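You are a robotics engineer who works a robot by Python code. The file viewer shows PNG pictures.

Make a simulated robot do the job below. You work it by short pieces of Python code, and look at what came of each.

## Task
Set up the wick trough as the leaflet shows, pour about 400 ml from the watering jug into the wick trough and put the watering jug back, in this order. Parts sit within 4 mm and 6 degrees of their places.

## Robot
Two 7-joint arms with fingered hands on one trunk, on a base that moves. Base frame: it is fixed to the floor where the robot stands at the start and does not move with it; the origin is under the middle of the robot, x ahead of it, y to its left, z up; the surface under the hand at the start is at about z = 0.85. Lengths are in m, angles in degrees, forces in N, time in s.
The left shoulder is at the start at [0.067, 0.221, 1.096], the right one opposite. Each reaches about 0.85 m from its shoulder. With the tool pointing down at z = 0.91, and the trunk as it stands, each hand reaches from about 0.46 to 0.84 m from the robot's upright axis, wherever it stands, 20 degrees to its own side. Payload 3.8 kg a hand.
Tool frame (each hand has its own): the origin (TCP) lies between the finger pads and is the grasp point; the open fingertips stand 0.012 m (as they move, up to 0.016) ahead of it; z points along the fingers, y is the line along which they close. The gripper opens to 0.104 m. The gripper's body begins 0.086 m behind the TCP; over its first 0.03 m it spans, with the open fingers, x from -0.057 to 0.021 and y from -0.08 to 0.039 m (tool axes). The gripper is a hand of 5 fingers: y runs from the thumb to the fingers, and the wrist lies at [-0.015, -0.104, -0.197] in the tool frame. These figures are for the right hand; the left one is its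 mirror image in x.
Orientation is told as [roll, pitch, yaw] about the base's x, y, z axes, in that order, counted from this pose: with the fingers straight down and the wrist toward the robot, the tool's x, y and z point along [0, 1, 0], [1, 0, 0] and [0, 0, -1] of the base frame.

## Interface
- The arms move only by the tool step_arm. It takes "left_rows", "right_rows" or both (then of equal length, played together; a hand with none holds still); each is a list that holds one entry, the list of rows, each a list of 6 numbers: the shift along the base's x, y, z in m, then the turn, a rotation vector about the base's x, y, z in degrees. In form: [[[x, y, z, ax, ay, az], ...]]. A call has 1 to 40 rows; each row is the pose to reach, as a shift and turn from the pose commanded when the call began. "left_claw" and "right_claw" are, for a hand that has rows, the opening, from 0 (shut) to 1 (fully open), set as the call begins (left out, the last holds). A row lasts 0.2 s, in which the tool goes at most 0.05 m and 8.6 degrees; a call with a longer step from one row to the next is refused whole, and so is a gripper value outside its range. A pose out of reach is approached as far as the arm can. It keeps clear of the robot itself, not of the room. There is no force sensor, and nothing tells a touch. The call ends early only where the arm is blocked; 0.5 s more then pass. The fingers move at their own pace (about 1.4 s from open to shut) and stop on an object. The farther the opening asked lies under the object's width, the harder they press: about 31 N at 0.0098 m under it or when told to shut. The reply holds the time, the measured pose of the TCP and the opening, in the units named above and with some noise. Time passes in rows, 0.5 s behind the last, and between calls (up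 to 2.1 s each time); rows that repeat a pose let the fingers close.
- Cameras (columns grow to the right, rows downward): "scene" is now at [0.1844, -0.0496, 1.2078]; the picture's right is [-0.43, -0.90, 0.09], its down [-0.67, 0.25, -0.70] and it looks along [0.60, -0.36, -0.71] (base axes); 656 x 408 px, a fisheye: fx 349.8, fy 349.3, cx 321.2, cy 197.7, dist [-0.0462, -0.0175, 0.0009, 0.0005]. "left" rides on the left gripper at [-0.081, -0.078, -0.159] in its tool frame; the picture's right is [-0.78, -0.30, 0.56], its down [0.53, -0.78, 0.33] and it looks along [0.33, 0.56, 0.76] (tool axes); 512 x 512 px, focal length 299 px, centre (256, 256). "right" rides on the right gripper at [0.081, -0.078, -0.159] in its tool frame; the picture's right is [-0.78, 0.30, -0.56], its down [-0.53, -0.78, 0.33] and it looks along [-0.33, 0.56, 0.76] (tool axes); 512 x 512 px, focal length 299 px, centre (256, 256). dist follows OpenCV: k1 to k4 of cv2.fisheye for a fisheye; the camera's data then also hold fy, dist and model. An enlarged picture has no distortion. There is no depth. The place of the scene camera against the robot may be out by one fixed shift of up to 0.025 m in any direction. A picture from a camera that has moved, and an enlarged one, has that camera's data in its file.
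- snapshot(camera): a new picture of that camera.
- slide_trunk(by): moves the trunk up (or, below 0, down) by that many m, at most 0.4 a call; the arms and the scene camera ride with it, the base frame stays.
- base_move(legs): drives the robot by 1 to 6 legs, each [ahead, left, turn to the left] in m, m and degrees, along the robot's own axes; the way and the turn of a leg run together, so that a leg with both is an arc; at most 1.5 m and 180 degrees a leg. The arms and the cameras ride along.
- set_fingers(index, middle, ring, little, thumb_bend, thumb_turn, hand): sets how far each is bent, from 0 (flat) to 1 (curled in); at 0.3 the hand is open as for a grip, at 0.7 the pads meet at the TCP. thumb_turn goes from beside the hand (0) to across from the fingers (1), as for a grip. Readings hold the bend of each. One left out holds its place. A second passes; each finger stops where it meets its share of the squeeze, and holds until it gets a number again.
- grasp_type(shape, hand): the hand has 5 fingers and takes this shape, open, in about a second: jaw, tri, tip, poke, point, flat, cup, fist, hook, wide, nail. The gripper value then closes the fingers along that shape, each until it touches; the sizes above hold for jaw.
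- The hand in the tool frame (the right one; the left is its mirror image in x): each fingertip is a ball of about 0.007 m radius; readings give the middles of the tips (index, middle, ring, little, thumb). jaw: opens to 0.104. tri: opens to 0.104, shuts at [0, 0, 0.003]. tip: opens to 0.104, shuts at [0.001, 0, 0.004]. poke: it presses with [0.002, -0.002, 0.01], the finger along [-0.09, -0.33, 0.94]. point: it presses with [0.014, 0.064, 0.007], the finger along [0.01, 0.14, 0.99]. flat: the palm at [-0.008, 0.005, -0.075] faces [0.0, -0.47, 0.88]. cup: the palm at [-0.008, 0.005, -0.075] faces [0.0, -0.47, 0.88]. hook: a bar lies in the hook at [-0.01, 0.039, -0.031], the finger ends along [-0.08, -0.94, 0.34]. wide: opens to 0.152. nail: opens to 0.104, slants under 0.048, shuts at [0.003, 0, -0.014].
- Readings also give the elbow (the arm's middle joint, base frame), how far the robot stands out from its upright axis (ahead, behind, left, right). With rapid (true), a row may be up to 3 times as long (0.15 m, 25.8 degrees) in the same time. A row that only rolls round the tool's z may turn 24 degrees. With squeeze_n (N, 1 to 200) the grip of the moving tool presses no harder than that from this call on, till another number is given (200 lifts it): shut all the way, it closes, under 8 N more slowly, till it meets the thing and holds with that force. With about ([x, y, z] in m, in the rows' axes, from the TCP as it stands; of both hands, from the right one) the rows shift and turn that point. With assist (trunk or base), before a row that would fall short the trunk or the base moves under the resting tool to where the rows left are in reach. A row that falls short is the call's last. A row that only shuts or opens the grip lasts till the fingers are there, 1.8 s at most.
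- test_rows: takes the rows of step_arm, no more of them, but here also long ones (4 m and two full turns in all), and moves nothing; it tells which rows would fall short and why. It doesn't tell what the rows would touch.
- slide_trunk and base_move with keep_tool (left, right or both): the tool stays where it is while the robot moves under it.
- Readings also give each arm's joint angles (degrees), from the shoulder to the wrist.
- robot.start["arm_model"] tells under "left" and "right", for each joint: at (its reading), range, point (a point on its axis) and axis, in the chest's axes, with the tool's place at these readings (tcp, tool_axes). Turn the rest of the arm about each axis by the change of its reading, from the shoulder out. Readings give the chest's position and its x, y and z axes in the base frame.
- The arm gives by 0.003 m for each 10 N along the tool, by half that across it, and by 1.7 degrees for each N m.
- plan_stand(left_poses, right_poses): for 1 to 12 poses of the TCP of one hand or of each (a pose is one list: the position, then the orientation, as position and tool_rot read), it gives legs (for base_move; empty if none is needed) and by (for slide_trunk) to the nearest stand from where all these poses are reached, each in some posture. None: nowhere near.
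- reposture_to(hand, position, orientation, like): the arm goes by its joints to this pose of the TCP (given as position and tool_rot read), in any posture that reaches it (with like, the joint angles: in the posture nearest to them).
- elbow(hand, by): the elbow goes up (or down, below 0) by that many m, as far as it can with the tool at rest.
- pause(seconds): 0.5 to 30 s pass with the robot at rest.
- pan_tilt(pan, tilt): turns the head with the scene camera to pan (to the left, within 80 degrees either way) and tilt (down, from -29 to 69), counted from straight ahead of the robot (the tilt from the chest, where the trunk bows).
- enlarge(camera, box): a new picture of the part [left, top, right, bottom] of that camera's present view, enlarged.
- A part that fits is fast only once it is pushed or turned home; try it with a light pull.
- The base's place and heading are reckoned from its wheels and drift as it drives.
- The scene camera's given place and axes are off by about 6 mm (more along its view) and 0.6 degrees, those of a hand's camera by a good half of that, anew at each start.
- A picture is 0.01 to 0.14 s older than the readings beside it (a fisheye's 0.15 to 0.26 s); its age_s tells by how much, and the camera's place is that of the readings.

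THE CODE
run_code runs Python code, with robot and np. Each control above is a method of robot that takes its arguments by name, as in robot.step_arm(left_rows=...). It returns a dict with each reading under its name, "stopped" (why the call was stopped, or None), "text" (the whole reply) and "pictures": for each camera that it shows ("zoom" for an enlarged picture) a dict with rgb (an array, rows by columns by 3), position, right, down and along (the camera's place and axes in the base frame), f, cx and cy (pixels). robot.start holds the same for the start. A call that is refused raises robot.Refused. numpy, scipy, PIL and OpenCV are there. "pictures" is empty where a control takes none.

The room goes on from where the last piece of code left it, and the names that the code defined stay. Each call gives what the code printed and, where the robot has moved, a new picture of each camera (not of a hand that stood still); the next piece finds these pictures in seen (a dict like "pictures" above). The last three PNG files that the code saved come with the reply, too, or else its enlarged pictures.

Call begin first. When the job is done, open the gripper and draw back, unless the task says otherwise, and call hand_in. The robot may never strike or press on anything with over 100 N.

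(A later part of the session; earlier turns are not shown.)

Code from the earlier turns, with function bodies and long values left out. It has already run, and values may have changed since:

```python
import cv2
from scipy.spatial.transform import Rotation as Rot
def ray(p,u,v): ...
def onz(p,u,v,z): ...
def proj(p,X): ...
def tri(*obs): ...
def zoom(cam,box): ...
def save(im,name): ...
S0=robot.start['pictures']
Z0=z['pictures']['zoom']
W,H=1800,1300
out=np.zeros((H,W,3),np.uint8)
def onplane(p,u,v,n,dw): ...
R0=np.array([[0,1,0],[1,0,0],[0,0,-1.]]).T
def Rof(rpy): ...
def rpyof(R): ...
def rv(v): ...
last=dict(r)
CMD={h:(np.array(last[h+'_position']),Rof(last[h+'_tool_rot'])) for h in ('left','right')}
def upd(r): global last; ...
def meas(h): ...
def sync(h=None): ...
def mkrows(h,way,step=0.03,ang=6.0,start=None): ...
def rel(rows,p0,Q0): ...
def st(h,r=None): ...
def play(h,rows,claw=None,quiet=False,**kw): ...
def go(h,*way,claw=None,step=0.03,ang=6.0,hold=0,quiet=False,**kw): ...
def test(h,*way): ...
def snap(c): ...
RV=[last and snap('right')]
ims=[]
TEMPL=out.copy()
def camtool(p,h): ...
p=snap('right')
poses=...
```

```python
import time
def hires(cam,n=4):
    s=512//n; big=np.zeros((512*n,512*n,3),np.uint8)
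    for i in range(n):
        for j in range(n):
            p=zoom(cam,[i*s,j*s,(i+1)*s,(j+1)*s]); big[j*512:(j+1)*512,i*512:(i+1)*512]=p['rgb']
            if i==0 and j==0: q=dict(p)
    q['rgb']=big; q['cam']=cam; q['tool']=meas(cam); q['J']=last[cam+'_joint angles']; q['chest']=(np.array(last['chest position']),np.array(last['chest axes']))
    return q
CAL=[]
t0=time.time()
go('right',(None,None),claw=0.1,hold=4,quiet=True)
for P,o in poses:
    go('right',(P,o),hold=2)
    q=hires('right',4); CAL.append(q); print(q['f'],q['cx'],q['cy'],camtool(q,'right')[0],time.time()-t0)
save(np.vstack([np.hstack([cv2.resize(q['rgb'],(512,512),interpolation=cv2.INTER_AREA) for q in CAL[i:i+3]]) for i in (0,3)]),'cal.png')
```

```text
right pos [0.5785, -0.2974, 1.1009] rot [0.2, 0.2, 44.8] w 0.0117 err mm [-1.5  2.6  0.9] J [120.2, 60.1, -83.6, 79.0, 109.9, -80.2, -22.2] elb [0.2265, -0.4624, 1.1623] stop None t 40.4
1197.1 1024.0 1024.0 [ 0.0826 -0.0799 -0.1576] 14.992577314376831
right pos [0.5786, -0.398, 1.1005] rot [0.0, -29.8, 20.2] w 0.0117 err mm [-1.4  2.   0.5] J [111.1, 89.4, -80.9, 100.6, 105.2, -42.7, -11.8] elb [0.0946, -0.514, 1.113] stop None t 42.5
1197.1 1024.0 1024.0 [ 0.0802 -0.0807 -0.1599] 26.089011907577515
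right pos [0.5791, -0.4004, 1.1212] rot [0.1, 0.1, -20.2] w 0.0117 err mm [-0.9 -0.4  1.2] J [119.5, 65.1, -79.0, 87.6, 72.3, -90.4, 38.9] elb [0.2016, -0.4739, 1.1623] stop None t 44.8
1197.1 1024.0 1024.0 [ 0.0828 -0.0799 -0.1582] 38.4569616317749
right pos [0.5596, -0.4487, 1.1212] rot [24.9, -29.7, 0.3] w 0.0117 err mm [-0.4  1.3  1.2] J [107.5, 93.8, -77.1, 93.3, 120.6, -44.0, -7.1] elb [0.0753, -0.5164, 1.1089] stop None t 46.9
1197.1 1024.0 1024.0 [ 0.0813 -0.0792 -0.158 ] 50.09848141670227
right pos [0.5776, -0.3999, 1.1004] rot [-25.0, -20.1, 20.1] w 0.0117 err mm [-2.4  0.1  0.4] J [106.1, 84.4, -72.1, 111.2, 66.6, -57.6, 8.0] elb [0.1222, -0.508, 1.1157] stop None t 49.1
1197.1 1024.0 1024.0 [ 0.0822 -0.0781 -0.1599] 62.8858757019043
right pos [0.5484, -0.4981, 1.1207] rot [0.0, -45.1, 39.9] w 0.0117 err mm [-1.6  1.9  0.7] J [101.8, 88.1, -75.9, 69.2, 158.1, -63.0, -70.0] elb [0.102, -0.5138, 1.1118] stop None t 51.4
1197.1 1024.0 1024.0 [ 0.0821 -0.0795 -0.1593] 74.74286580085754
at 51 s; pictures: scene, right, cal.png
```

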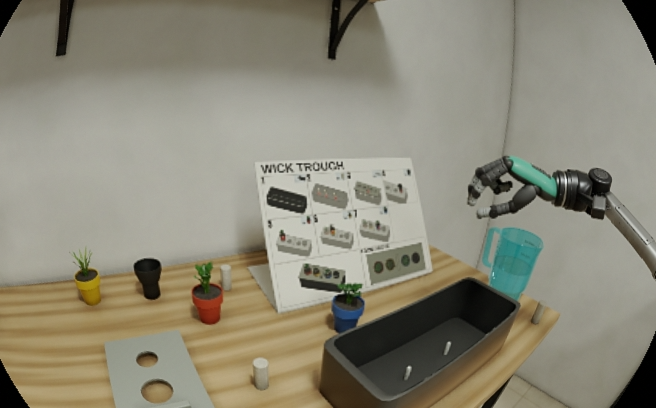

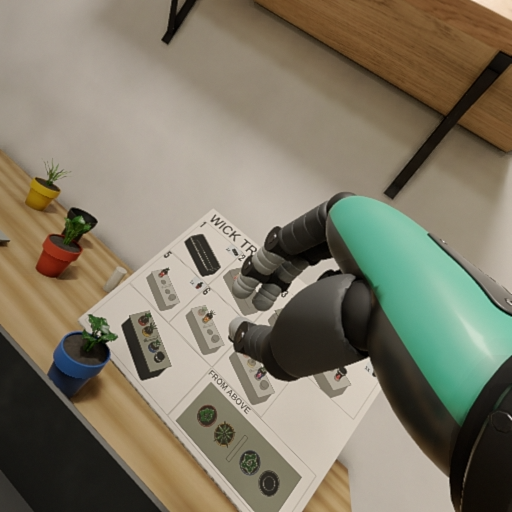

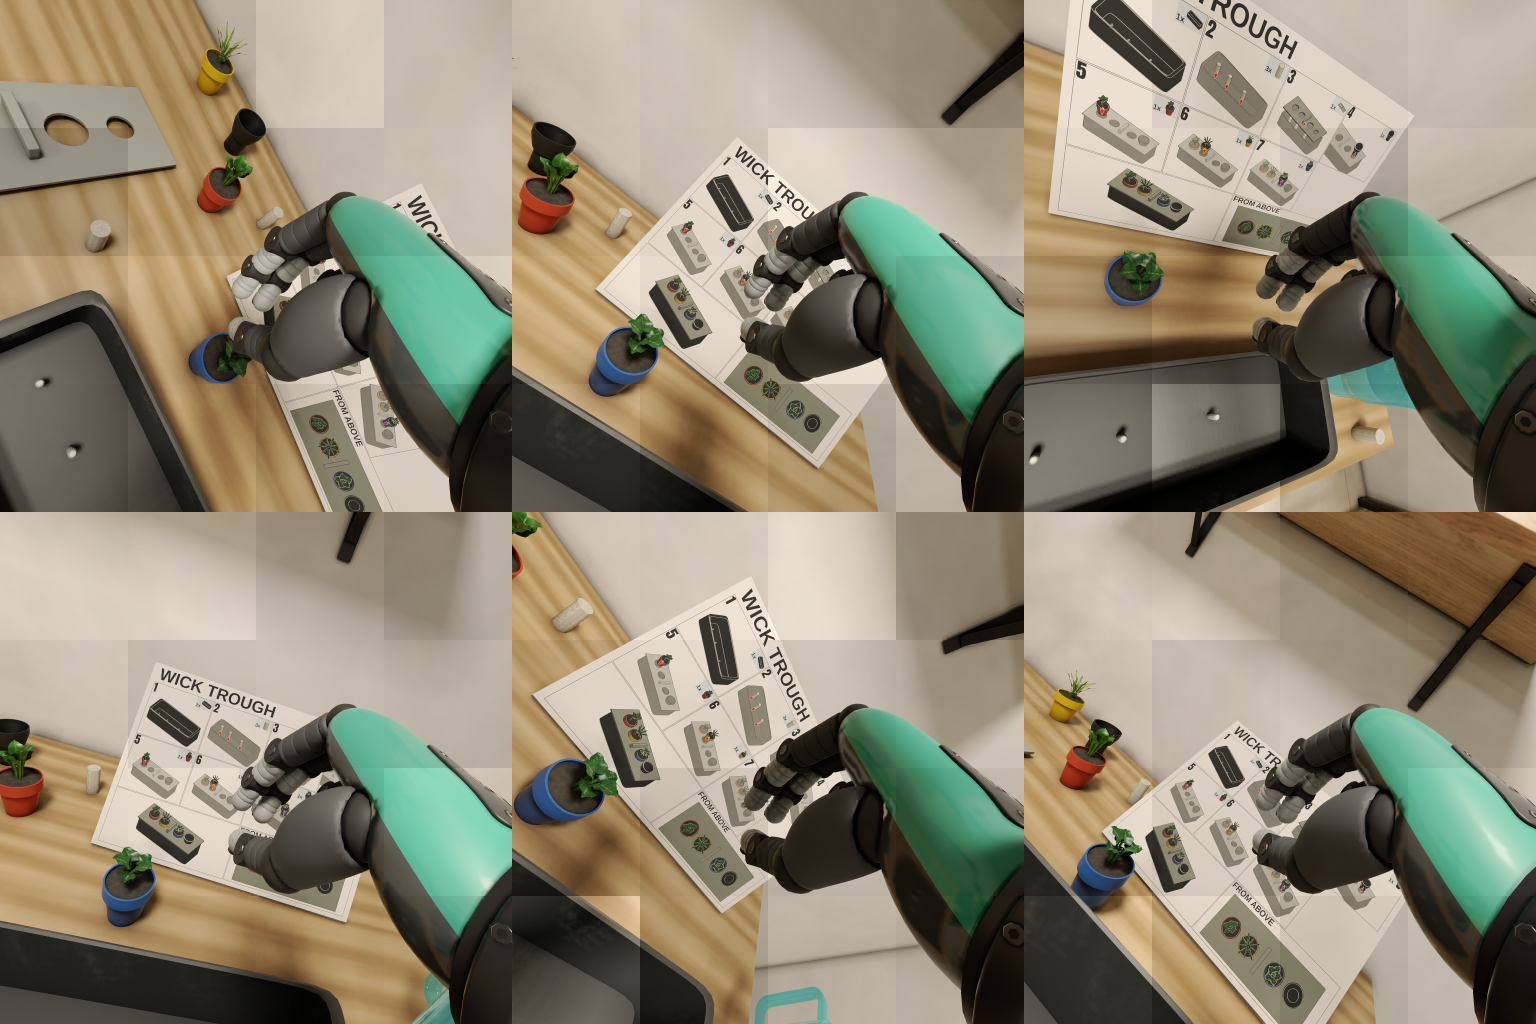

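```python
from scipy.optimize import least_squares
TL=tri((CAL[1],(738-512)*4,138*4),(CAL[3],156*4,(662-512)*4),(CAL[4],(752-512)*4,(576-512)*4),(Z0,155,17))
BL=tri((CAL[1],(596-512)*4,289*4),(CAL[3],91*4,(843-512)*4),(CAL[4],(532-512)*4,(694-512)*4),(Z0,17,309),(CAL[2],(1048-1024)*4,212*4))
BR=tri((CAL[1],(818-512)*4,467*4),(CAL[3],346*4,(921-512)*4),(CAL[4],(722-512)*4,(912-512)*4),(Z0,340,502))
print(TL,BL,BR)
LO=TL[0]; LU=(BR[0]-BL[0])/W; LV=(BL[0]-TL[0])/H
gy,gx=np.mgrid[0:H//2,0:W//2]
LG=LO+ (gx[...,None]*2+1)*LU+(gy[...,None]*2+1)*LV
def rect(p):
    uv=proj(p,LG.reshape(-1,3)).reshape(H//2,W//2,2).astype(np.float32)-0.5
    return cv2.remap(cv2.cvtColor(p['rgb'],cv2.COLOR_RGB2GRAY),uv[...,0],uv[...,1],cv2.INTER_LINEAR)
TG=cv2.resize(cv2.cvtColor(TEMPL,cv2.COLOR_RGB2GRAY),(W//2,H//2),interpolation=cv2.INTER_AREA)
def hp(g): g=g.astype(np.float32); return cv2.GaussianBlur(g,(0,0),1.2)-cv2.GaussianBlur(g,(0,0),6)
TH=hp(TG)
kp=cv2.goodFeaturesToTrack(TG,70,0.02,35,blockSize=15)[:,0].astype(int)
kp=np.array([k for k in kp if 22<k[0]<820 and 22<k[1]<H//2-22])
def match(p,s=30,w=20):
    g=cv2.copyMakeBorder(hp(rect(p)),s,s,s,s,cv2.BORDER_CONSTANT); o={}
    for i,(x,y) in enumerate(kp):
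        m=cv2.matchTemplate(g[y-w:y+w+1+2*s,x-w:x+w+1+2*s],TH[y-w:y+w+1,x-w:x+w+1],cv2.TM_CCOEFF_NORMED)
        _,mx,_,(a,b)=cv2.minMaxLoc(m)
        if mx>0.85 and 0<a<2*s and 0<b<2*s:
            da=0.5*(m[b,a-1]-m[b,a+1])/(m[b,a-1]-2*mx+m[b,a+1]); db=0.5*(m[b-1,a]-m[b+1,a])/(m[b-1,a]-2*mx+m[b+1,a])
            X=LO+((x+a+da-s)*2+1)*LU+((y+b+db-s)*2+1)*LV
            o[i]=proj(p,X)[0]
    return o
Z0['cam']='right'
VIEWS=[(q,match(q)) for q in CAL+[Z0]]
print(len(kp),[len(m) for q,m in VIEWS])
def corr(p,c):
    A=np.stack([p['right'],p['down'],p['along']],1); U,_,Vt=np.linalg.svd(A); A=U@Vt
    q=dict(p); q['position']=p['position']+A@c[:3]; B=A@rv(c[3:6]); q['right'],q['down'],q['along']=B.T
    if len(c)>6: q['f']=p['f']*(1+c[6])
    return q
X0=np.array([LO+(x*2+1)*LU+(y*2+1)*LV for x,y in kp])
def res(x,ret=False):
    c=x[:7]; X=x[7:].reshape(-1,3); o=[]
    for q,m in VIEWS:
        ids=list(m); qq=corr(q,c)
        o.append((proj(qq,X[ids])-np.array([m[i] for i in ids]))*299.3/q['f'])
    if ret: return o
    return np.r_[np.concatenate(o).ravel(),(X-X0).ravel()*1.0,c[6]*FW]
for FW in (1e4,1):
    s=least_squares(res,np.r_[np.zeros(7),X0.ravel()],loss='soft_l1',f_scale=0.3,x_scale='jac')
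    print(s.x[:7]*[1000,1000,1000,1,1,1,100]); 
    for o in res(s.x,True): print(o.mean(0),o.std(0))
```

```text
(array([ 0.8749, -0.2231,  1.1171]), [0.0029, 0.001, 0.0018, 0.0004]) (array([ 0.7325, -0.23  ,  0.8468]), [0.0013, 0.0021, 0.0011, 0.0021, 0.0009]) (array([ 0.766 , -0.6601,  0.8472]), [0.0025, 0.0023, 0.0003, 0.0014])
61 [13, 36, 57, 38, 50, 41, 60]
[ 1.6451  2.239   5.4445  0.2687 -0.0786 -0.2931 -0.    ]
[0.5555 0.1344] [0.1584 0.6487]
[-0.7675 -0.6188] [0.2686 0.3606]
[-0.3941 -0.1584] [3.364  1.0816]
[0.3664 0.5044] [0.1883 0.357 ]
[0.0602 0.2443] [0.3076 0.6682]
[-0.141  -0.1438] [0.1787 0.1662]
[ 0.001 -0.055] [0.133  0.7531]
[ 1.5715  2.1226  5.8029  0.2533 -0.0704 -0.2962 -0.0843]
[0.5323 0.1322] [0.1483 0.6696]
[-0.7649 -0.6078] [0.271  0.3614]
[-0.3964 -0.1708] [3.3682 1.0971]
[0.3702 0.5097] [0.1934 0.3544]
[0.0579 0.2526] [0.3093 0.6714]
[-0.1419 -0.1506] [0.1786 0.1704]
[ 0.0015 -0.053 ] [0.1327 0.7556]
at 51 s; pictures: none, as the robot has not moved
```

```python
FW=1e4
for it in range(2):
    for (q,m),o in zip(VIEWS,res(s.x,True)):
        med=np.median(o,0)
        for i,e in zip(list(m),o):
            if np.linalg.norm(e-med)>1.0: del m[i]
    s=least_squares(res,s.x,loss='soft_l1',f_scale=0.5,x_scale='jac')
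print(s.x[:7]*[1000,1000,1000,1,1,1,100]); 
for o in res(s.x,True): print(len(o),o.mean(0),o.std(0))
CC={'right':s.x[:6].copy()}; XL=s.x[7:].reshape(-1,3).copy()
def zat(cam,X,half):
    p=snap(cam); u,v=proj(p,X)[0]; Hh,Ww=p['rgb'].shape[:2]
    u=np.clip(u,half,Ww-half); v=np.clip(v,half,Hh-half)
    q=zoom(cam,[u-half,v-half,u+half,v+half]); q['cam']=cam
    if cam!='scene': q['tool']=meas(cam)
    return q
LC=LO+LU*W/2+LV*H/2
go('right',([0.50,-0.55,1.15],[0,0,8]))
SV=[]
for pan,tilt in [(-25,8),(-5,25),(-50,25),(-30,35)]:
    upd(robot.pan_tilt(pan=pan,tilt=tilt)); upd(robot.pause(seconds=0.5))
    q=zat('scene',LC,100); SV.append((q,match(q)))
print([len(m) for q,m in SV])
lp=[([0.56,0.0,1.12],[0,-20,-70]),([0.55,-0.08,1.12],[0,-30,-50]),([0.52,-0.1,1.14],[0,-10,-30])]
for P,o in lp: test('left',(P,o))
```

```text
[ 1.6893  2.0799  5.3435  0.2585 -0.0657 -0.3051 -0.0001]
12 [ 0.5664 -0.0323] [0.0567 0.0745]
35 [-0.7263 -0.5754] [0.0878 0.0917]
53 [ 0.0096 -0.0893] [0.0808 0.0921]
37 [0.3638 0.4983] [0.1404 0.215 ]
48 [0.1005 0.3253] [0.0823 0.1443]
41 [-0.1494 -0.1591] [0.1076 0.1303]
57 [-0.0079 -0.0104] [0.0942 0.1799]
right pos [0.4991, -0.5473, 1.1516] rot [0.2, 0.1, 7.8] w 0.0117 err mm [-0.9  2.7  1.6] J [119.4, 76.6, -67.5, 68.9, 89.1, -93.6, -14.7] elb [0.1494, -0.5016, 1.1475] stop None t 53.9
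[60, 54, 60, 48]
left hand would fall short: row 6, 7, 8, 9 (row 6: joint 7 at its end (1 is at the shoulder); short by 0.004 m and 1.0 degrees; another posture of the arm reaches the last pose; with assist the robot looks for a place from which the rows are in reach)
left fingertips at the last pose, as now bent (base frame): [[0.574, -0.055, 1.138], [0.59, -0.051, 1.137], [0.606, -0.044, 1.142], [0.617, -0.03, 1.158], [0.542, 0.05, 1.099]]
every row is in reach
left fingertips at the last pose, as now bent (base frame): [[0.579, -0.124, 1.147], [0.593, -0.115, 1.147], [0.605, -0.103, 1.151], [0.609, -0.084, 1.166], [0.518, -0.043, 1.09]]
every row is in reach
left fingertips at the last pose, as now bent (base frame): [[0.567, -0.135, 1.148], [0.577, -0.121, 1.147], [0.586, -0.106, 1.151], [0.588, -0.09, 1.17], [0.47, -0.072, 1.129]]
at 61 s; pictures: scene, right, 176_zoom.png, 180_zoom.png, 184_zoom.png
```

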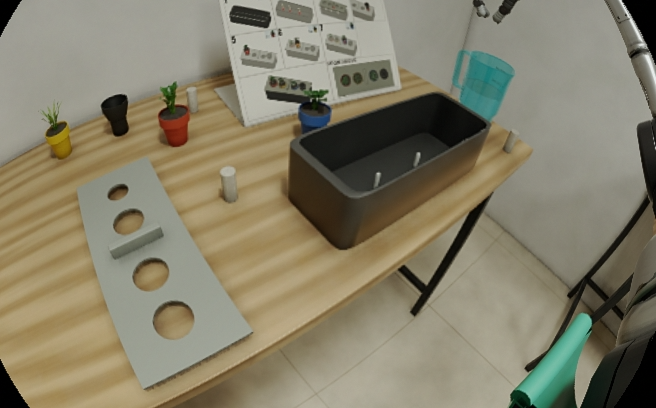

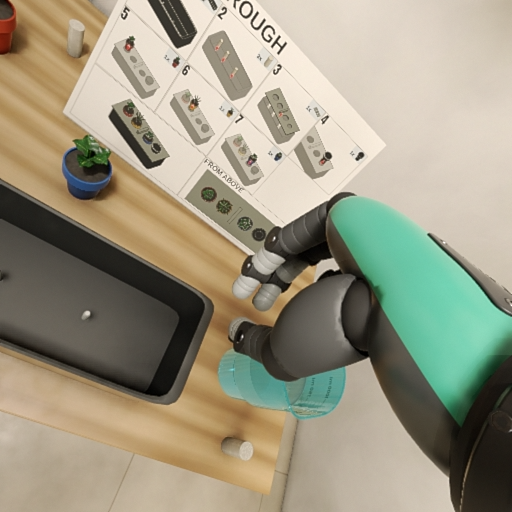

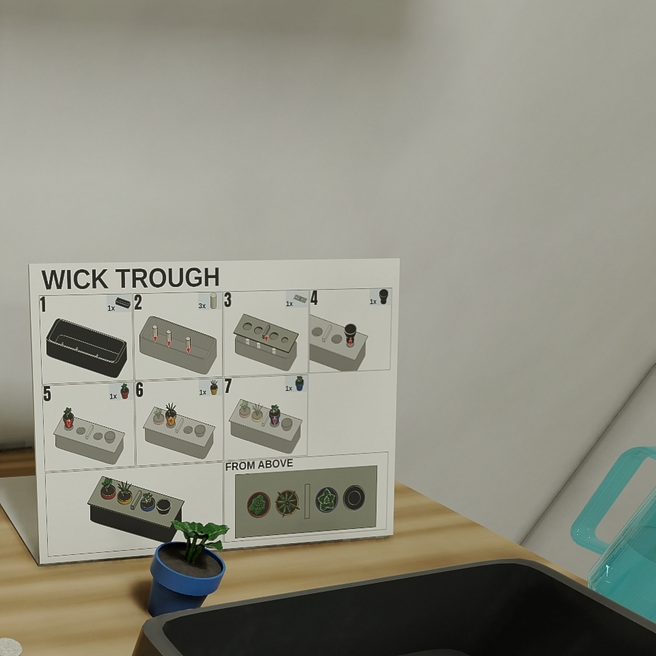

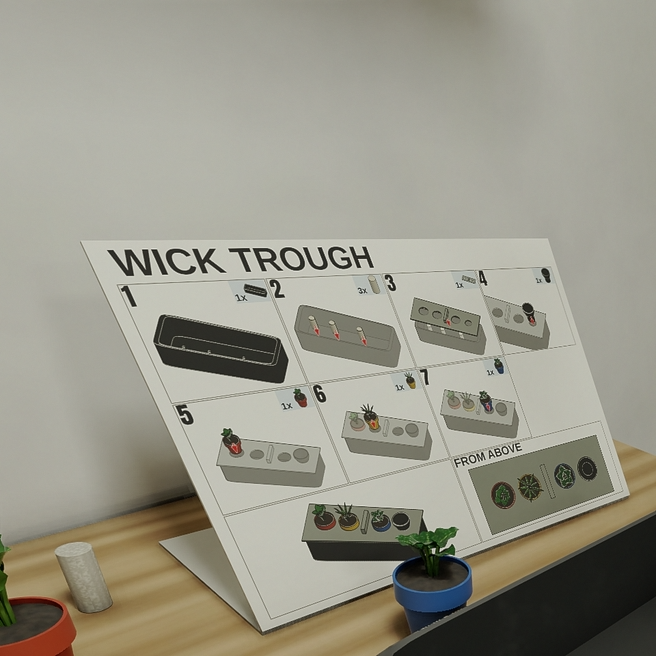

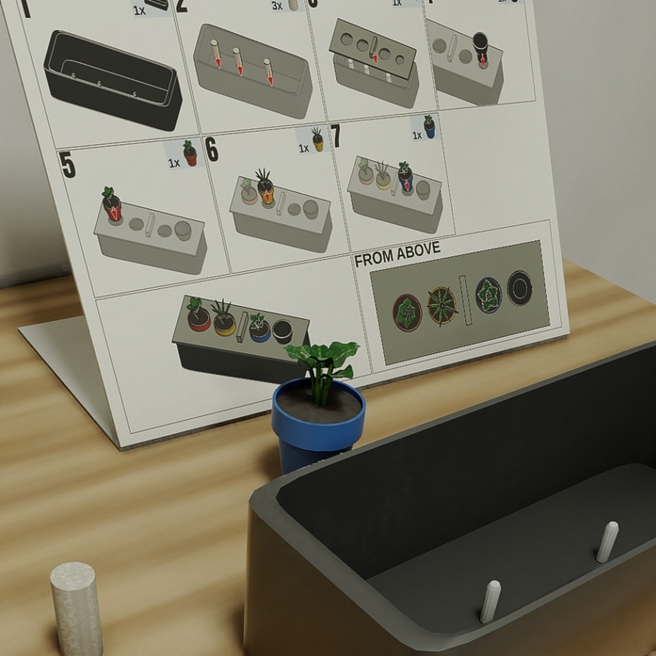

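```python
print(seen['scene']['along'],SV[-1][0]['along'],seen['scene']['position'],SV[-1][0]['position'])
LVW=[]
go('left',(None,None),claw=0.1,hold=4,quiet=True)
for P,o in [lp[2],lp[1],([0.58,-0.1,1.10],[25,-25,-25]),([0.55,-0.12,1.14],[0,-10,0])]:
    go('left',(P,o),hold=3)
    q=zat('left',LC,170); LVW.append((q,match(q)))
q=dict(S0['left']); 
print([len(m) for q,m in LVW])
good=np.zeros(len(kp),int)
for q,m in VIEWS:
    for i in m: good[i]+=1
def fitcam(V,shift=False):
    def rs(x,ret=False):
        o=[]
        for q,m in V:
            ids=[i for i in m if good[i]>=3]; qq=corr(q,x[:6])
            if shift: qq['position']=qq['position']+x[6:9]
            o.append((proj(qq,XL[ids])-np.array([m[i] for i in ids]))*300/q['f'])
        if ret: return o
        return np.r_[np.concatenate(o).ravel(),x[6:]*10]
    s=least_squares(rs,np.zeros(9 if shift else 6),loss='soft_l1',f_scale=0.5,x_scale='jac')
    print(s.x); 
    for o in rs(s.x,True): print(len(o),np.median(o,0),o.std(0))
    return s.x
CC['left']=fitcam(LVW); xs=fitcam(SV); xs2=fitcam(SV,True)
go('left',([0.56,0.25,1.12],[0,0,0]))
```

```text
[ 0.5901 -0.4091 -0.696 ] [ 0.5901 -0.4091 -0.696 ] [ 0.1762 -0.0567  1.2207] [ 0.1762 -0.0567  1.2207]
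left pos [0.5203, -0.0995, 1.1411] rot [0.2, -9.9, -30.1] w 0.0118 err mm [0.3 0.5 1.1] J [117.7, 17.1, -74.1, 93.0, -107.2, 78.1, -131.3] elb [0.3356, 0.2797, 1.2013] stop None t 67.0
left pos [0.55, -0.0827, 1.1209] rot [0.1, -30.1, -49.7] w 0.0118 err mm [ 0.  -2.7  0.9] J [102.7, 33.6, -70.8, 105.0, -112.2, 47.8, -149.8] elb [0.3252, 0.3604, 1.128] stop None t 68.7
left pos [0.581, -0.1024, 1.1003] rot [25.0, -25.3, -25.1] w 0.0118 err mm [ 1.  -2.4  0.3] J [115.5, 8.1, -85.8, 93.3, -140.9, 85.7, -122.2] elb [0.3453, 0.2341, 1.1873] stop None t 71.2
left pos [0.5516, -0.1214, 1.1407] rot [-0.1, -10.1, 0.0] w 0.0118 err mm [ 1.6 -1.4  0.7] J [116.5, -0.1, -72.2, 77.1, -124.7, 98.0, -110.4] elb [0.3397, 0.1932, 1.1974] stop None t 73.0
[58, 38, 38, 43]
[ 0.0057 -0.0002 -0.0031  0.5033 -0.7471 -0.5108]
49 [-0.4272  0.1414] [0.4003 0.3347]
33 [ 0.5922 -0.4823] [0.3428 0.5027]
36 [0.5459 0.6425] [2.1208 2.4952]
40 [-0.4932 -0.8128] [2.1074 5.8052]
[ 0.0048 -0.0021  0.0022  0.2729 -0.6868 -0.3273]
51 [-0.1418  0.0492] [0.3087 0.2612]
45 [ 0.3158 -0.1057] [0.2705 0.2766]
51 [-0.2712 -0.0002] [0.4435 0.2685]
41 [-0.0238 -0.0829] [1.3013 0.7302]
[ 0.0048 -0.0001  0.001   0.1924 -0.439  -0.2413  0.0087 -0.0002 -0.0002]
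51 [-0.0668  0.005 ] [0.1516 0.0644]
45 [ 0.0185 -0.0254] [0.1863 0.1281]
51 [-0.0169 -0.0118] [0.2204 0.0856]
41 [0.0731 0.0811] [1.3208 0.6053]
left pos [0.5613, 0.2488, 1.1186] rot [0.0, -0.3, -0.3] w 0.0117 err mm [ 1.3 -1.2 -1.4] J [107.9, 56.5, -64.4, 99.8, -105.7, 92.5, -140.8] elb [0.2435, 0.4498, 1.1439] stop None t 76.2
at 76 s; pictures: scene, left, 195_zoom.png, 198_zoom.png, 201_zoom.png
```

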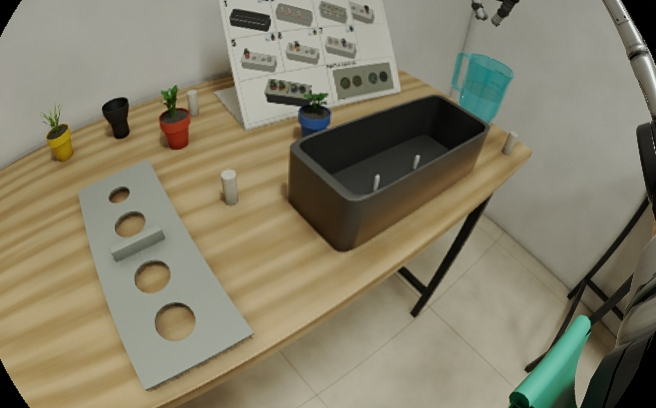

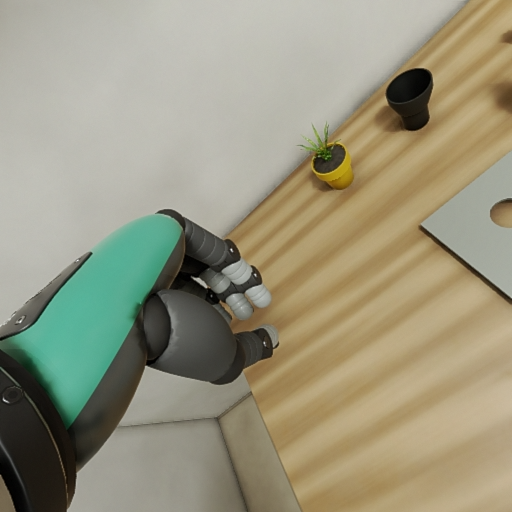

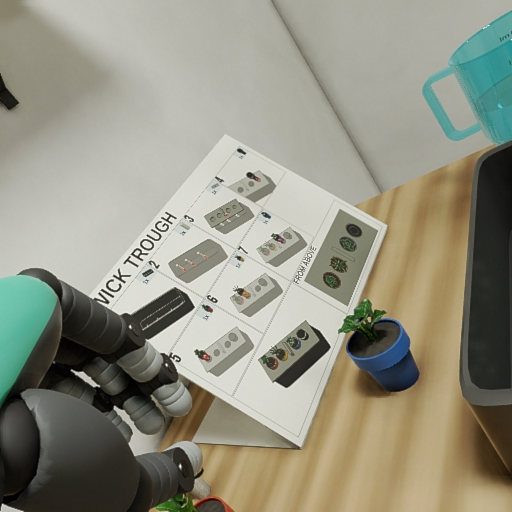

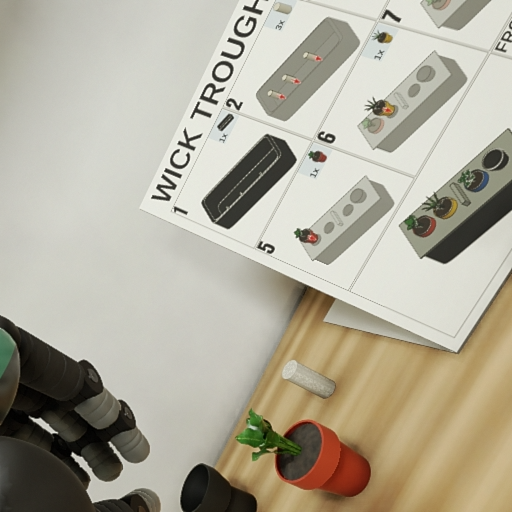

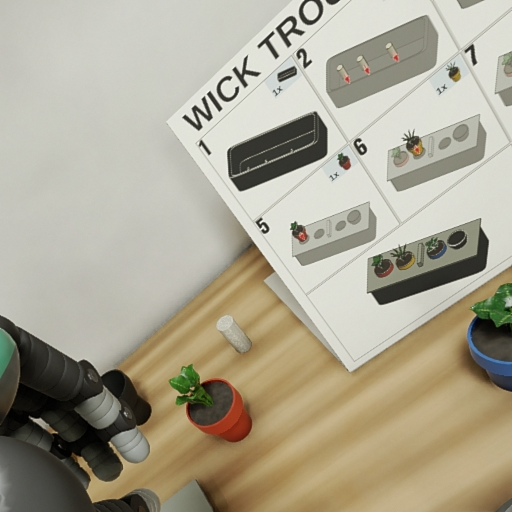

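```python
ALL=[(q,dict(m)) for q,m in VIEWS+LVW+SV]
cams=['right','left','scene']
def cview(q,x,k=None):
    ci=cams.index(q['cam']); qq=corr(q,x[6*ci:6*ci+6])
    if q['cam']=='scene': qq['position']=qq['position']+x[18:21]
    if k is not None: qq=corr(qq,x[21+6*k:27+6*k])
    return qq
NV=len(ALL)
def res2(x,ret=False):
    X=x[21+6*NV:].reshape(-1,3); o=[]
    for k,(q,m) in enumerate(ALL):
        ids=list(m); o.append((proj(cview(q,x,k),X[ids])-np.array([m[i] for i in ids]))*300/q['f'])
    if ret: return o
    pv=x[21:21+6*NV].reshape(-1,6)/np.array([.0007]*3+[.1]*3)
    pc=np.r_[x[:18].reshape(3,6).ravel()/np.array(([.004]*3+[.4]*3)*3),x[18:21]/.012]
    return np.r_[np.concatenate(o).ravel()/0.15,pv.ravel(),pc,(X-X0).ravel()*10]
x=np.r_[CC['right'],CC['left'],xs2,np.zeros(6*NV),XL.ravel()]
for it in range(2):
    s2=least_squares(res2,x,loss='soft_l1' if it==0 else 'linear',f_scale=2,x_scale='jac',max_nfev=30); x=s2.x
    for (q,m),o in zip(ALL,res2(x,True)):
        for i,e in zip(list(m),o):
            if np.linalg.norm(e)>0.4: del m[i]
print(x[:18].reshape(3,6)*[1000,1000,1000,1,1,1],x[18:21])
print(x[21:21+6*NV].reshape(-1,6)*[1000,1000,1000,1,1,1])
print([ (len(o),round(float(o.std()),2)) for o in res2(x,True)])
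cov=np.linalg.inv(s2.jac.T@s2.jac); print(np.sqrt(np.diag(cov))[:18].reshape(3,6)*[1000,1000,1000,1,1,1])
```

```text
[[ 1.8134  2.8061  6.4935  0.2272 -0.0363 -0.1656]
 [ 2.1868 -3.9024 -3.5305  0.313  -0.2928 -0.1057]
 [ 4.1778  0.2228  0.4224  0.0725 -0.3821 -0.2747]] [ 0.0126 -0.0043 -0.    ]
[[ 0.6384  0.264   0.01    0.0025  0.0881  0.0323]
 [-0.5999 -0.6408  0.1966  0.0414 -0.0405 -0.0463]
 [ 0.1396 -0.0549  0.3947 -0.0053 -0.0203  0.0015]
 [ 0.4535  0.2819 -0.9924 -0.033   0.0476 -0.044 ]
 [-0.2591  0.3194  0.3824 -0.0482  0.0344 -0.0429]
 [-0.1083 -0.2677  0.3757  0.0562 -0.0367  0.0509]
 [-0.2088  0.1851 -0.1685  0.0005 -0.0749  0.0382]
 [-0.6981  0.2093  0.0235 -0.0166 -0.0806 -0.0098]
 [ 0.7317 -0.4195 -0.1898  0.0649  0.0204  0.0034]
 [-0.2741  0.8929 -0.4935 -0.0301  0.1039 -0.0466]
 [ 0.3072 -0.8027  0.5521  0.0014 -0.062   0.0464]
 [-0.0761 -0.0055  0.1264 -0.0033 -0.0245  0.0015]
 [ 0.1145 -0.0075  0.0544 -0.018  -0.0047 -0.0149]
 [ 0.0645  0.0524 -0.2611  0.0187 -0.0123  0.008 ]
 [ 0.0251 -0.032   0.0924  0.0071  0.0176 -0.0117]]
[(12, 0.02), (35, 0.03), (53, 0.04), (37, 0.04), (48, 0.05), (41, 0.03), (57, 0.04), (58, 0.04), (38, 0.06), (35, 0.06), (36, 0.05), (60, 0.03), (54, 0.04), (60, 0.03), (45, 0.04)]
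[[0.9006 0.6995 0.8617 0.0896 0.0763 0.0842]
 [0.8984 0.9606 0.9536 0.0947 0.0994 0.0925]
 [1.3441 1.9134 1.6187 0.0926 0.1036 0.0907]]
at 76 s; pictures: none, as the robot has not moved
```

```python
XC=x.copy(); XL=x[21+6*NV:].reshape(-1,3).copy()
def C(q,cam=None):
    if q.get('corr'): return q
    cam=cam or q['cam']; ci=cams.index(cam); qq=corr(q,XC[6*ci:6*ci+6]); qq['cam']=cam; qq['corr']=True
    if cam=='scene': qq['position']=qq['position']+rv([0,0,last['robot x, y, heading'][2]])@XC[18:21]
    return qq
def csnap(cam): return C(snap(cam),cam)
def czoom(cam,box): return C(zoom(cam,box),cam)
def cz(cam,X,half):
    p=csnap(cam); u,v=proj(p,X)[0]; Hh,Ww=p['rgb'].shape[:2]
    u=int(np.clip(u,half,Ww-half)); v=int(np.clip(v,half,Hh-half))
    return czoom(cam,[u-half,v-half,u+half,v+half])
# precise tool pose from camera reading
ct=[(camtool(q,'right')) for q in [snap('right')]]
T={}
for h,V in (('right',CAL),('left',[q for q,m in LVW])):
    T[h]=(np.mean([q['tool'][1].T@(q['position']-q['tool'][0]) for q in V],0), Rot.from_matrix([q['tool'][1].T@np.stack([q['right'],q['down'],q['along']],1) for q in V]).mean().as_matrix())
print(T)
for q,h in ((S0['right'],'right'),(S0['left'],'left')): print(R0.T@(q['position']-robot.start[h+'_position']))
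JUG0=[cz('right',[0.58,-0.73,0.92],100),cz('scene',[0.58,-0.73,0.92],55)]
Rl=rv([0,40,0])@Rof([0,0,100])
test('right',([0.48,-0.45,1.12],Rl))
save(np.hstack([cv2.resize(q['rgb'],(656,656)) for q in JUG0]),'jug0.png')
```

```text
{'right': (array([ 0.0819, -0.0796, -0.1588]), array([[-0.7767, -0.5339, -0.3343],
       [ 0.2949, -0.7771,  0.5559],
       [-0.5566,  0.3332,  0.761 ]])), 'left': (array([-0.0807, -0.079 , -0.1583]), array([[-0.7762,  0.5348,  0.334 ],
       [-0.2965, -0.777 ,  0.5553],
       [ 0.5565,  0.332 ,  0.7616]]))}
[ 0.0827 -0.079  -0.1581]
[-0.082  -0.0776 -0.1591]
right hand would fall short: row 6, 7, 8, 9, 10, 11, 12 (row 6: joint 6 at its end (1 is at the shoulder); short by 0.008 m and 7.0 degrees; no clear posture reaches the last pose from here; it does with the base 0.141 m ahead and -0.141 to the left; with assist the robot looks for a place from which the rows are in reach)
right fingertips at the last pose, as now bent (base frame): [[0.467, -0.438, 1.124], [0.481, -0.435, 1.113], [0.533, -0.451, 1.145], [0.547, -0.45, 1.143], [0.478, -0.462, 1.116]]
at 76 s; pictures: scene, jug0.png
```

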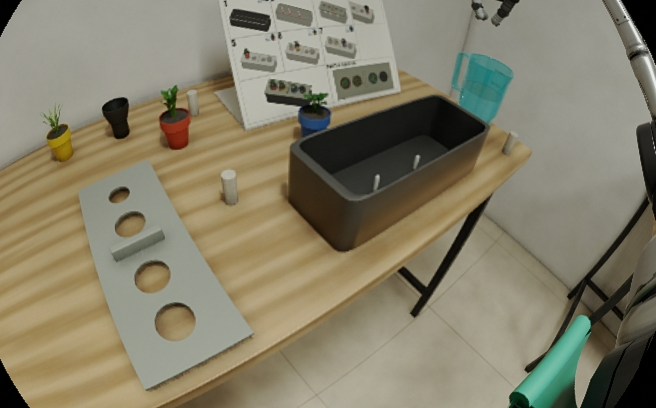

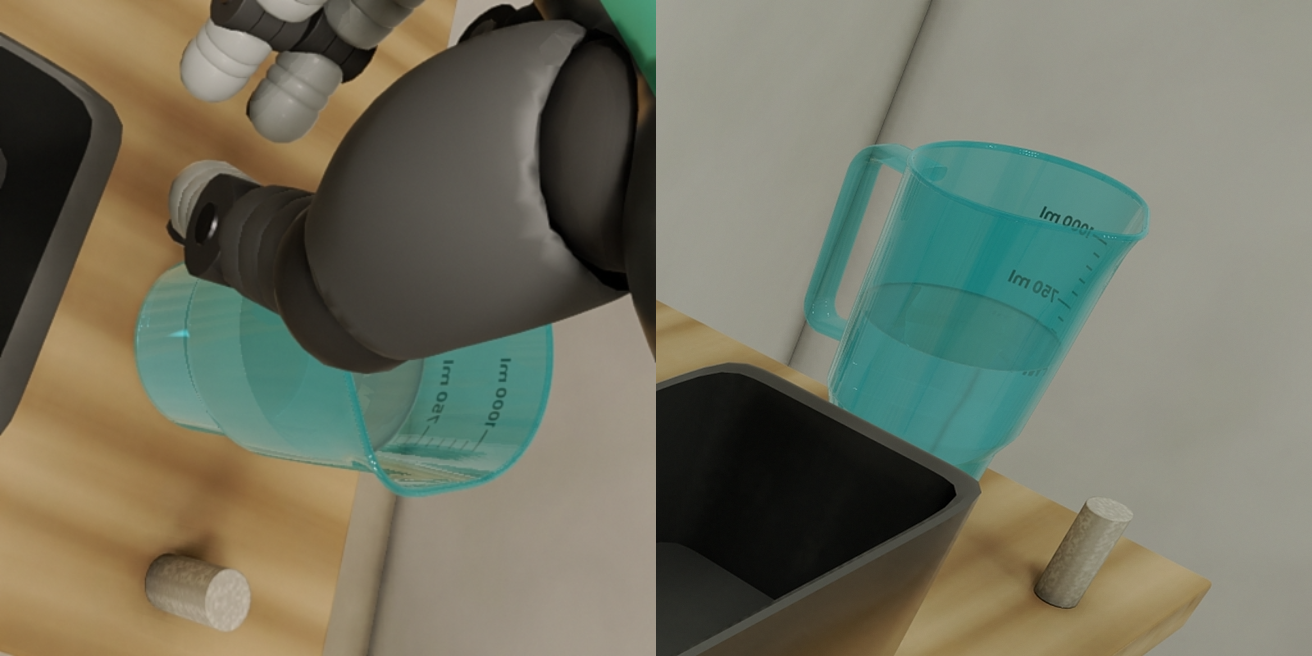

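```python
r=test('right',([0.45,-0.3,1.12],[0,-25,100]))
r=test('right',([0.42,-0.2,1.10],[-20,-30,110]))
```

```text
every row is in reach
right fingertips at the last pose, as now bent (base frame): [[0.437, -0.288, 1.121], [0.455, -0.285, 1.121], [0.478, -0.323, 1.167], [0.491, -0.325, 1.173], [0.45, -0.31, 1.111]]
every row is in reach
right fingertips at the last pose, as now bent (base frame): [[0.407, -0.188, 1.1], [0.424, -0.185, 1.105], [0.435, -0.231, 1.149], [0.446, -0.234, 1.157], [0.423, -0.208, 1.09]]
at 76 s; pictures: scene
```

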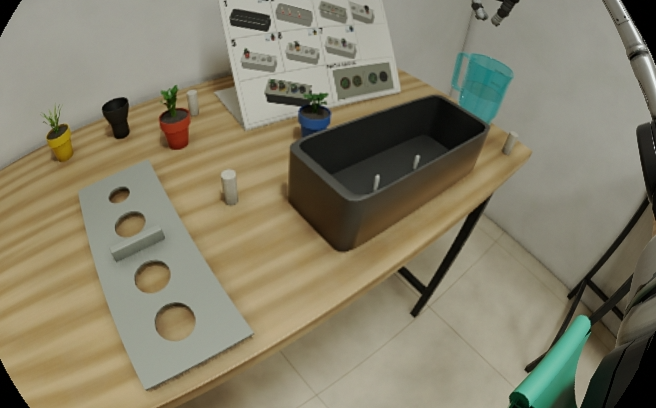

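```python
go('right',([0.42,-0.2,1.10],[-20,-30,110]))
q=csnap('right'); im=q['rgb'].copy()
for xx in (0.1,0.15,0.2,0.25):
    pts=proj(q,[[xx,y,0.83] for y in np.linspace(-0.15,0.15,7)]).astype(np.int32); cv2.polylines(im,[pts],False,(255,0,0),1)
save(im,'tor.png')
```

```text
right pos [0.4179, -0.1962, 1.1018] rot [-19.9, -30.2, 109.8] w 0.0117 err mm [-2.1  3.8  1.8] J [97.2, 80.6, -69.8, 106.7, 157.5, -74.7, -83.8] elb [0.1385, -0.5024, 1.1183] stop None t 80.0
at 80 s; pictures: scene, right, tor.png
```

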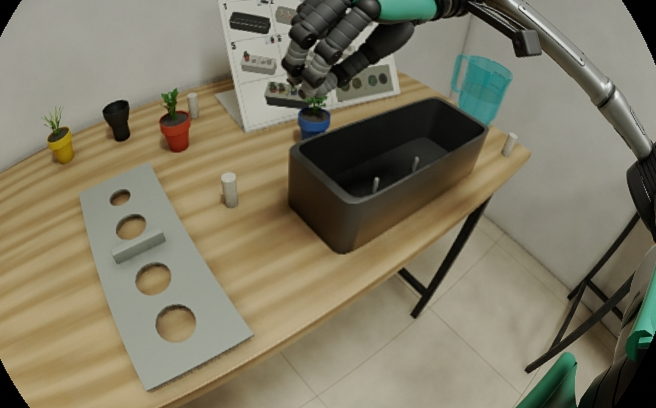

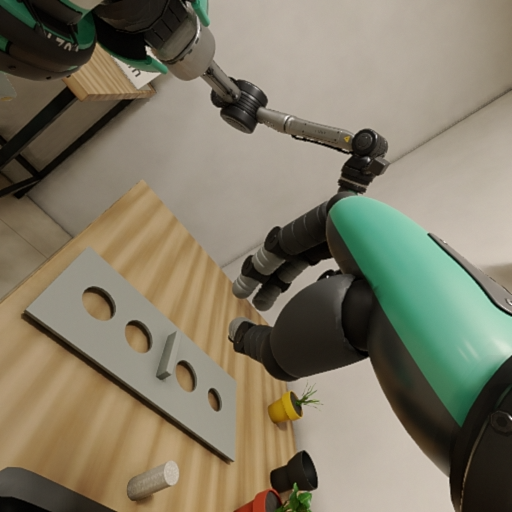

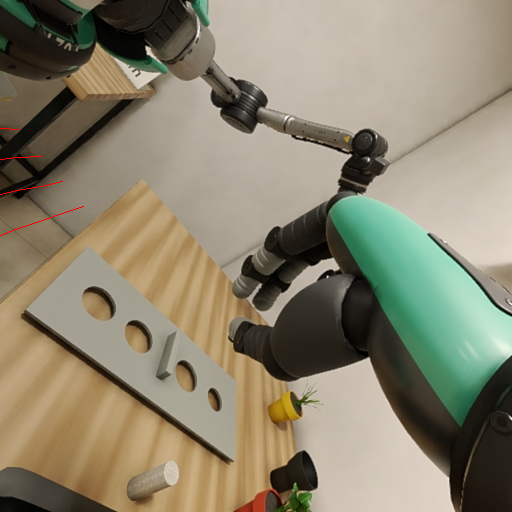

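```python
go('right',([0.50,-0.3,1.12],[0,0,10]))
def bmove(legs,**kw):
    a=np.array(last['robot x, y, heading']); 
    r=upd(robot.base_move(legs=legs,**kw)); b=np.array(last['robot x, y, heading'])
    print(a,'->',b,r['stopped'],r['stands out'])
    Rz=rv([0,0,b[2]-a[2]])
    for h in CMD:
        if kw.get('keep_tool') in (h,'both'): continue
        P,Q=CMD[h]; CMD[h]=(Rz@(P-[a[0],a[1],0])+[b[0],b[1],0],Rz@Q)
    st('left');st('right')
    return r
r=bmove([[0.11,-0.10,0]])
def ptool(h):
    p=snap(h); A=np.stack([p['right'],p['down'],p['along']],1); R=A@T[h][1].T; U,_,Vt=np.linalg.svd(R); R=U@Vt
    return p['position']-R@T[h][0],R
for h in CMD: 
    P,R=ptool(h); print(h,P,rpyof(R),CMD[h][0],rpyof(CMD[h][1]))
```

```text
right pos [0.4981, -0.2986, 1.1195] rot [0.1, -0.1, 10.1] w 0.0117 err mm [-1.9  1.4 -0.5] J [114.1, 73.7, -70.2, 109.3, 88.3, -86.4, 26.3] elb [0.1655, -0.4931, 1.152] stop None t 84.9
[-0.0009 -0.0011 -0.    ] -> [ 0.1107 -0.0996  0.5   ] None [0.614, 0.387, 0.524, 0.564]
left pos [0.6733, 0.1494, 1.1177] rot [0.0, -0.1, 0.0] w 0.0117 err mm [ 3.9 -7.  -2.3] J [105.7, 56.0, -62.6, 99.7, -106.8, 93.1, -141.1] elb [0.356, 0.3494, 1.1474] stop None t 86.9
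right pos [0.6116, -0.398, 1.1187] rot [0.1, 0.0, 10.2] w 0.0117 err mm [-2.6 -3.9 -1.3] J [114.1, 73.7, -70.3, 109.3, 88.3, -86.4, 26.3] elb [0.2752, -0.5927, 1.1499] stop None t 86.9
left [0.6743 0.1492 1.1189] [ 0.1298  0.0728 -0.0982] [0.6694 0.1564 1.12  ] [0.  0.  0.5]
right [ 0.6133 -0.3977  1.1181] [ 0.0885 -0.0617 10.2292] [ 0.6142 -0.3941  1.12  ] [ 0.   0.  10.5]
at 87 s; pictures: scene, right, left
```

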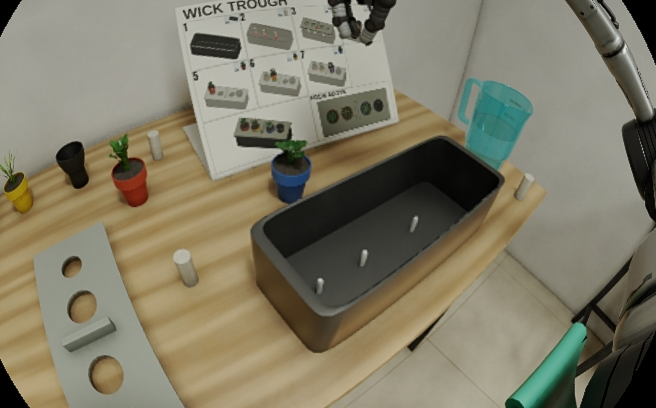

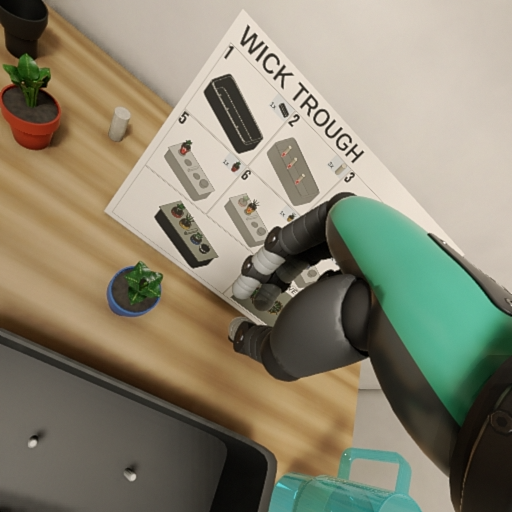

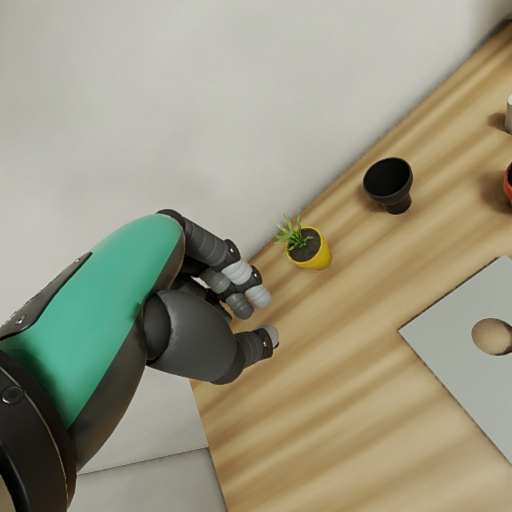

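```python
def sync(h=None):
    for k in ([h] if h else ['left','right']): CMD[k]=ptool(k)
sync()
print(last['chest axes'],last['chest position'],last['robot x, y, heading'])
test('right',([0.50,-0.38,1.03],[0,0,10]),([0.48,-0.365,0.90],[0,0,10]))
test('right',([0.47,-0.295,1.03],[0,0,10]),([0.47,-0.295,0.90],[0,0,10]))
test('right',([0.47,-0.295,1.03],[0,0,40]),([0.47,-0.295,0.90],[0,0,40]))
test('right',([0.84,-0.153,1.03],[0,0,0]),([0.84,-0.153,0.89],[0,0,0]))
test('right',([0.452,-0.746,1.12],[0,0,10]),([0.452,-0.746,0.89],[0,0,10]))
go('right',([0.51,-0.40,1.04],[0,0,10]),hold=2)
PEG=[np.array(v) for v in ([0.47,-0.295,0.88],[0.48,-0.365,0.88],[0.496,-0.468,0.88])]
A=[cz('right',P,43) for P in PEG]; B=[cz('scene',P,28) for P in PEG]
save(np.vstack([np.hstack([q['rgb'] for q in A]),np.hstack([cv2.resize(q['rgb'],(512,512)) for q in B])]),'pegs.png')
```

```text
[[0.9837, 0.0017, -0.18], [-0.0016, 1.0, 0.0007], [0.18, -0.0004, 0.9837]] [0.1356, -0.1003, 1.1196] [0.1107, -0.0996, 0.5]
right hand would fall short: row 4, 5, 6 (row 4: joint 4 at its end (1 is at the shoulder); short by 0.012 m and 0.0 degrees; the last pose is in reach with the trunk moved by 0.1 m; with assist the robot looks for a place from which the rows are in reach)
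right fingertips at the last pose, as now bent (base frame): [[0.488, -0.354, 0.897], [0.491, -0.371, 0.897], [0.475, -0.391, 0.956], [0.476, -0.403, 0.963], [0.464, -0.367, 0.898]]
right hand would fall short: row 4, 5, 6, 7 (row 4: joint 4 at its end (1 is at the shoulder); short by 0.028 m and 0.0 degrees; the last pose is in reach with the trunk moved by 0.1 m; with assist the robot looks for a place from which the rows are in reach)
right fingertips at the last pose, as now bent (base frame): [[0.478, -0.284, 0.897], [0.481, -0.301, 0.897], [0.465, -0.321, 0.956], [0.466, -0.333, 0.963], [0.454, -0.297, 0.898]]
right hand would fall short: row 5, 6, 7 (row 5: joint 4 at its end (1 is at the shoulder); short by 0.023 m and 0.0 degrees; the last pose is in reach with the trunk moved by 0.05 m; with assist the robot looks for a place from which the rows are in reach)
right fingertips at the last pose, as now bent (base frame): [[0.471, -0.28, 0.897], [0.482, -0.294, 0.897], [0.478, -0.318, 0.956], [0.485, -0.328, 0.963], [0.457, -0.304, 0.898]]
every row is in reach
right fingertips at the last pose, as now bent (base frame): [[0.849, -0.144, 0.887], [0.849, -0.162, 0.887], [0.83, -0.178, 0.946], [0.829, -0.19, 0.953], [0.823, -0.153, 0.888]]
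every row is in reach
right fingertips at the last pose, as now bent (base frame): [[0.46, -0.735, 0.887], [0.463, -0.752, 0.887], [0.447, -0.772, 0.946], [0.448, -0.784, 0.953], [0.436, -0.748, 0.888]]
right pos [0.5074, -0.3992, 1.0423] rot [0.1, -0.1, 10.2] w 0.0117 err mm [-2.6  0.8  2.3] J [108.0, 98.5, -70.3, 136.4, 91.2, -77.0, 30.0] elb [0.1595, -0.6141, 1.1206] stop None t 88.5
at 88 s; pictures: scene, right, pegs.png
```

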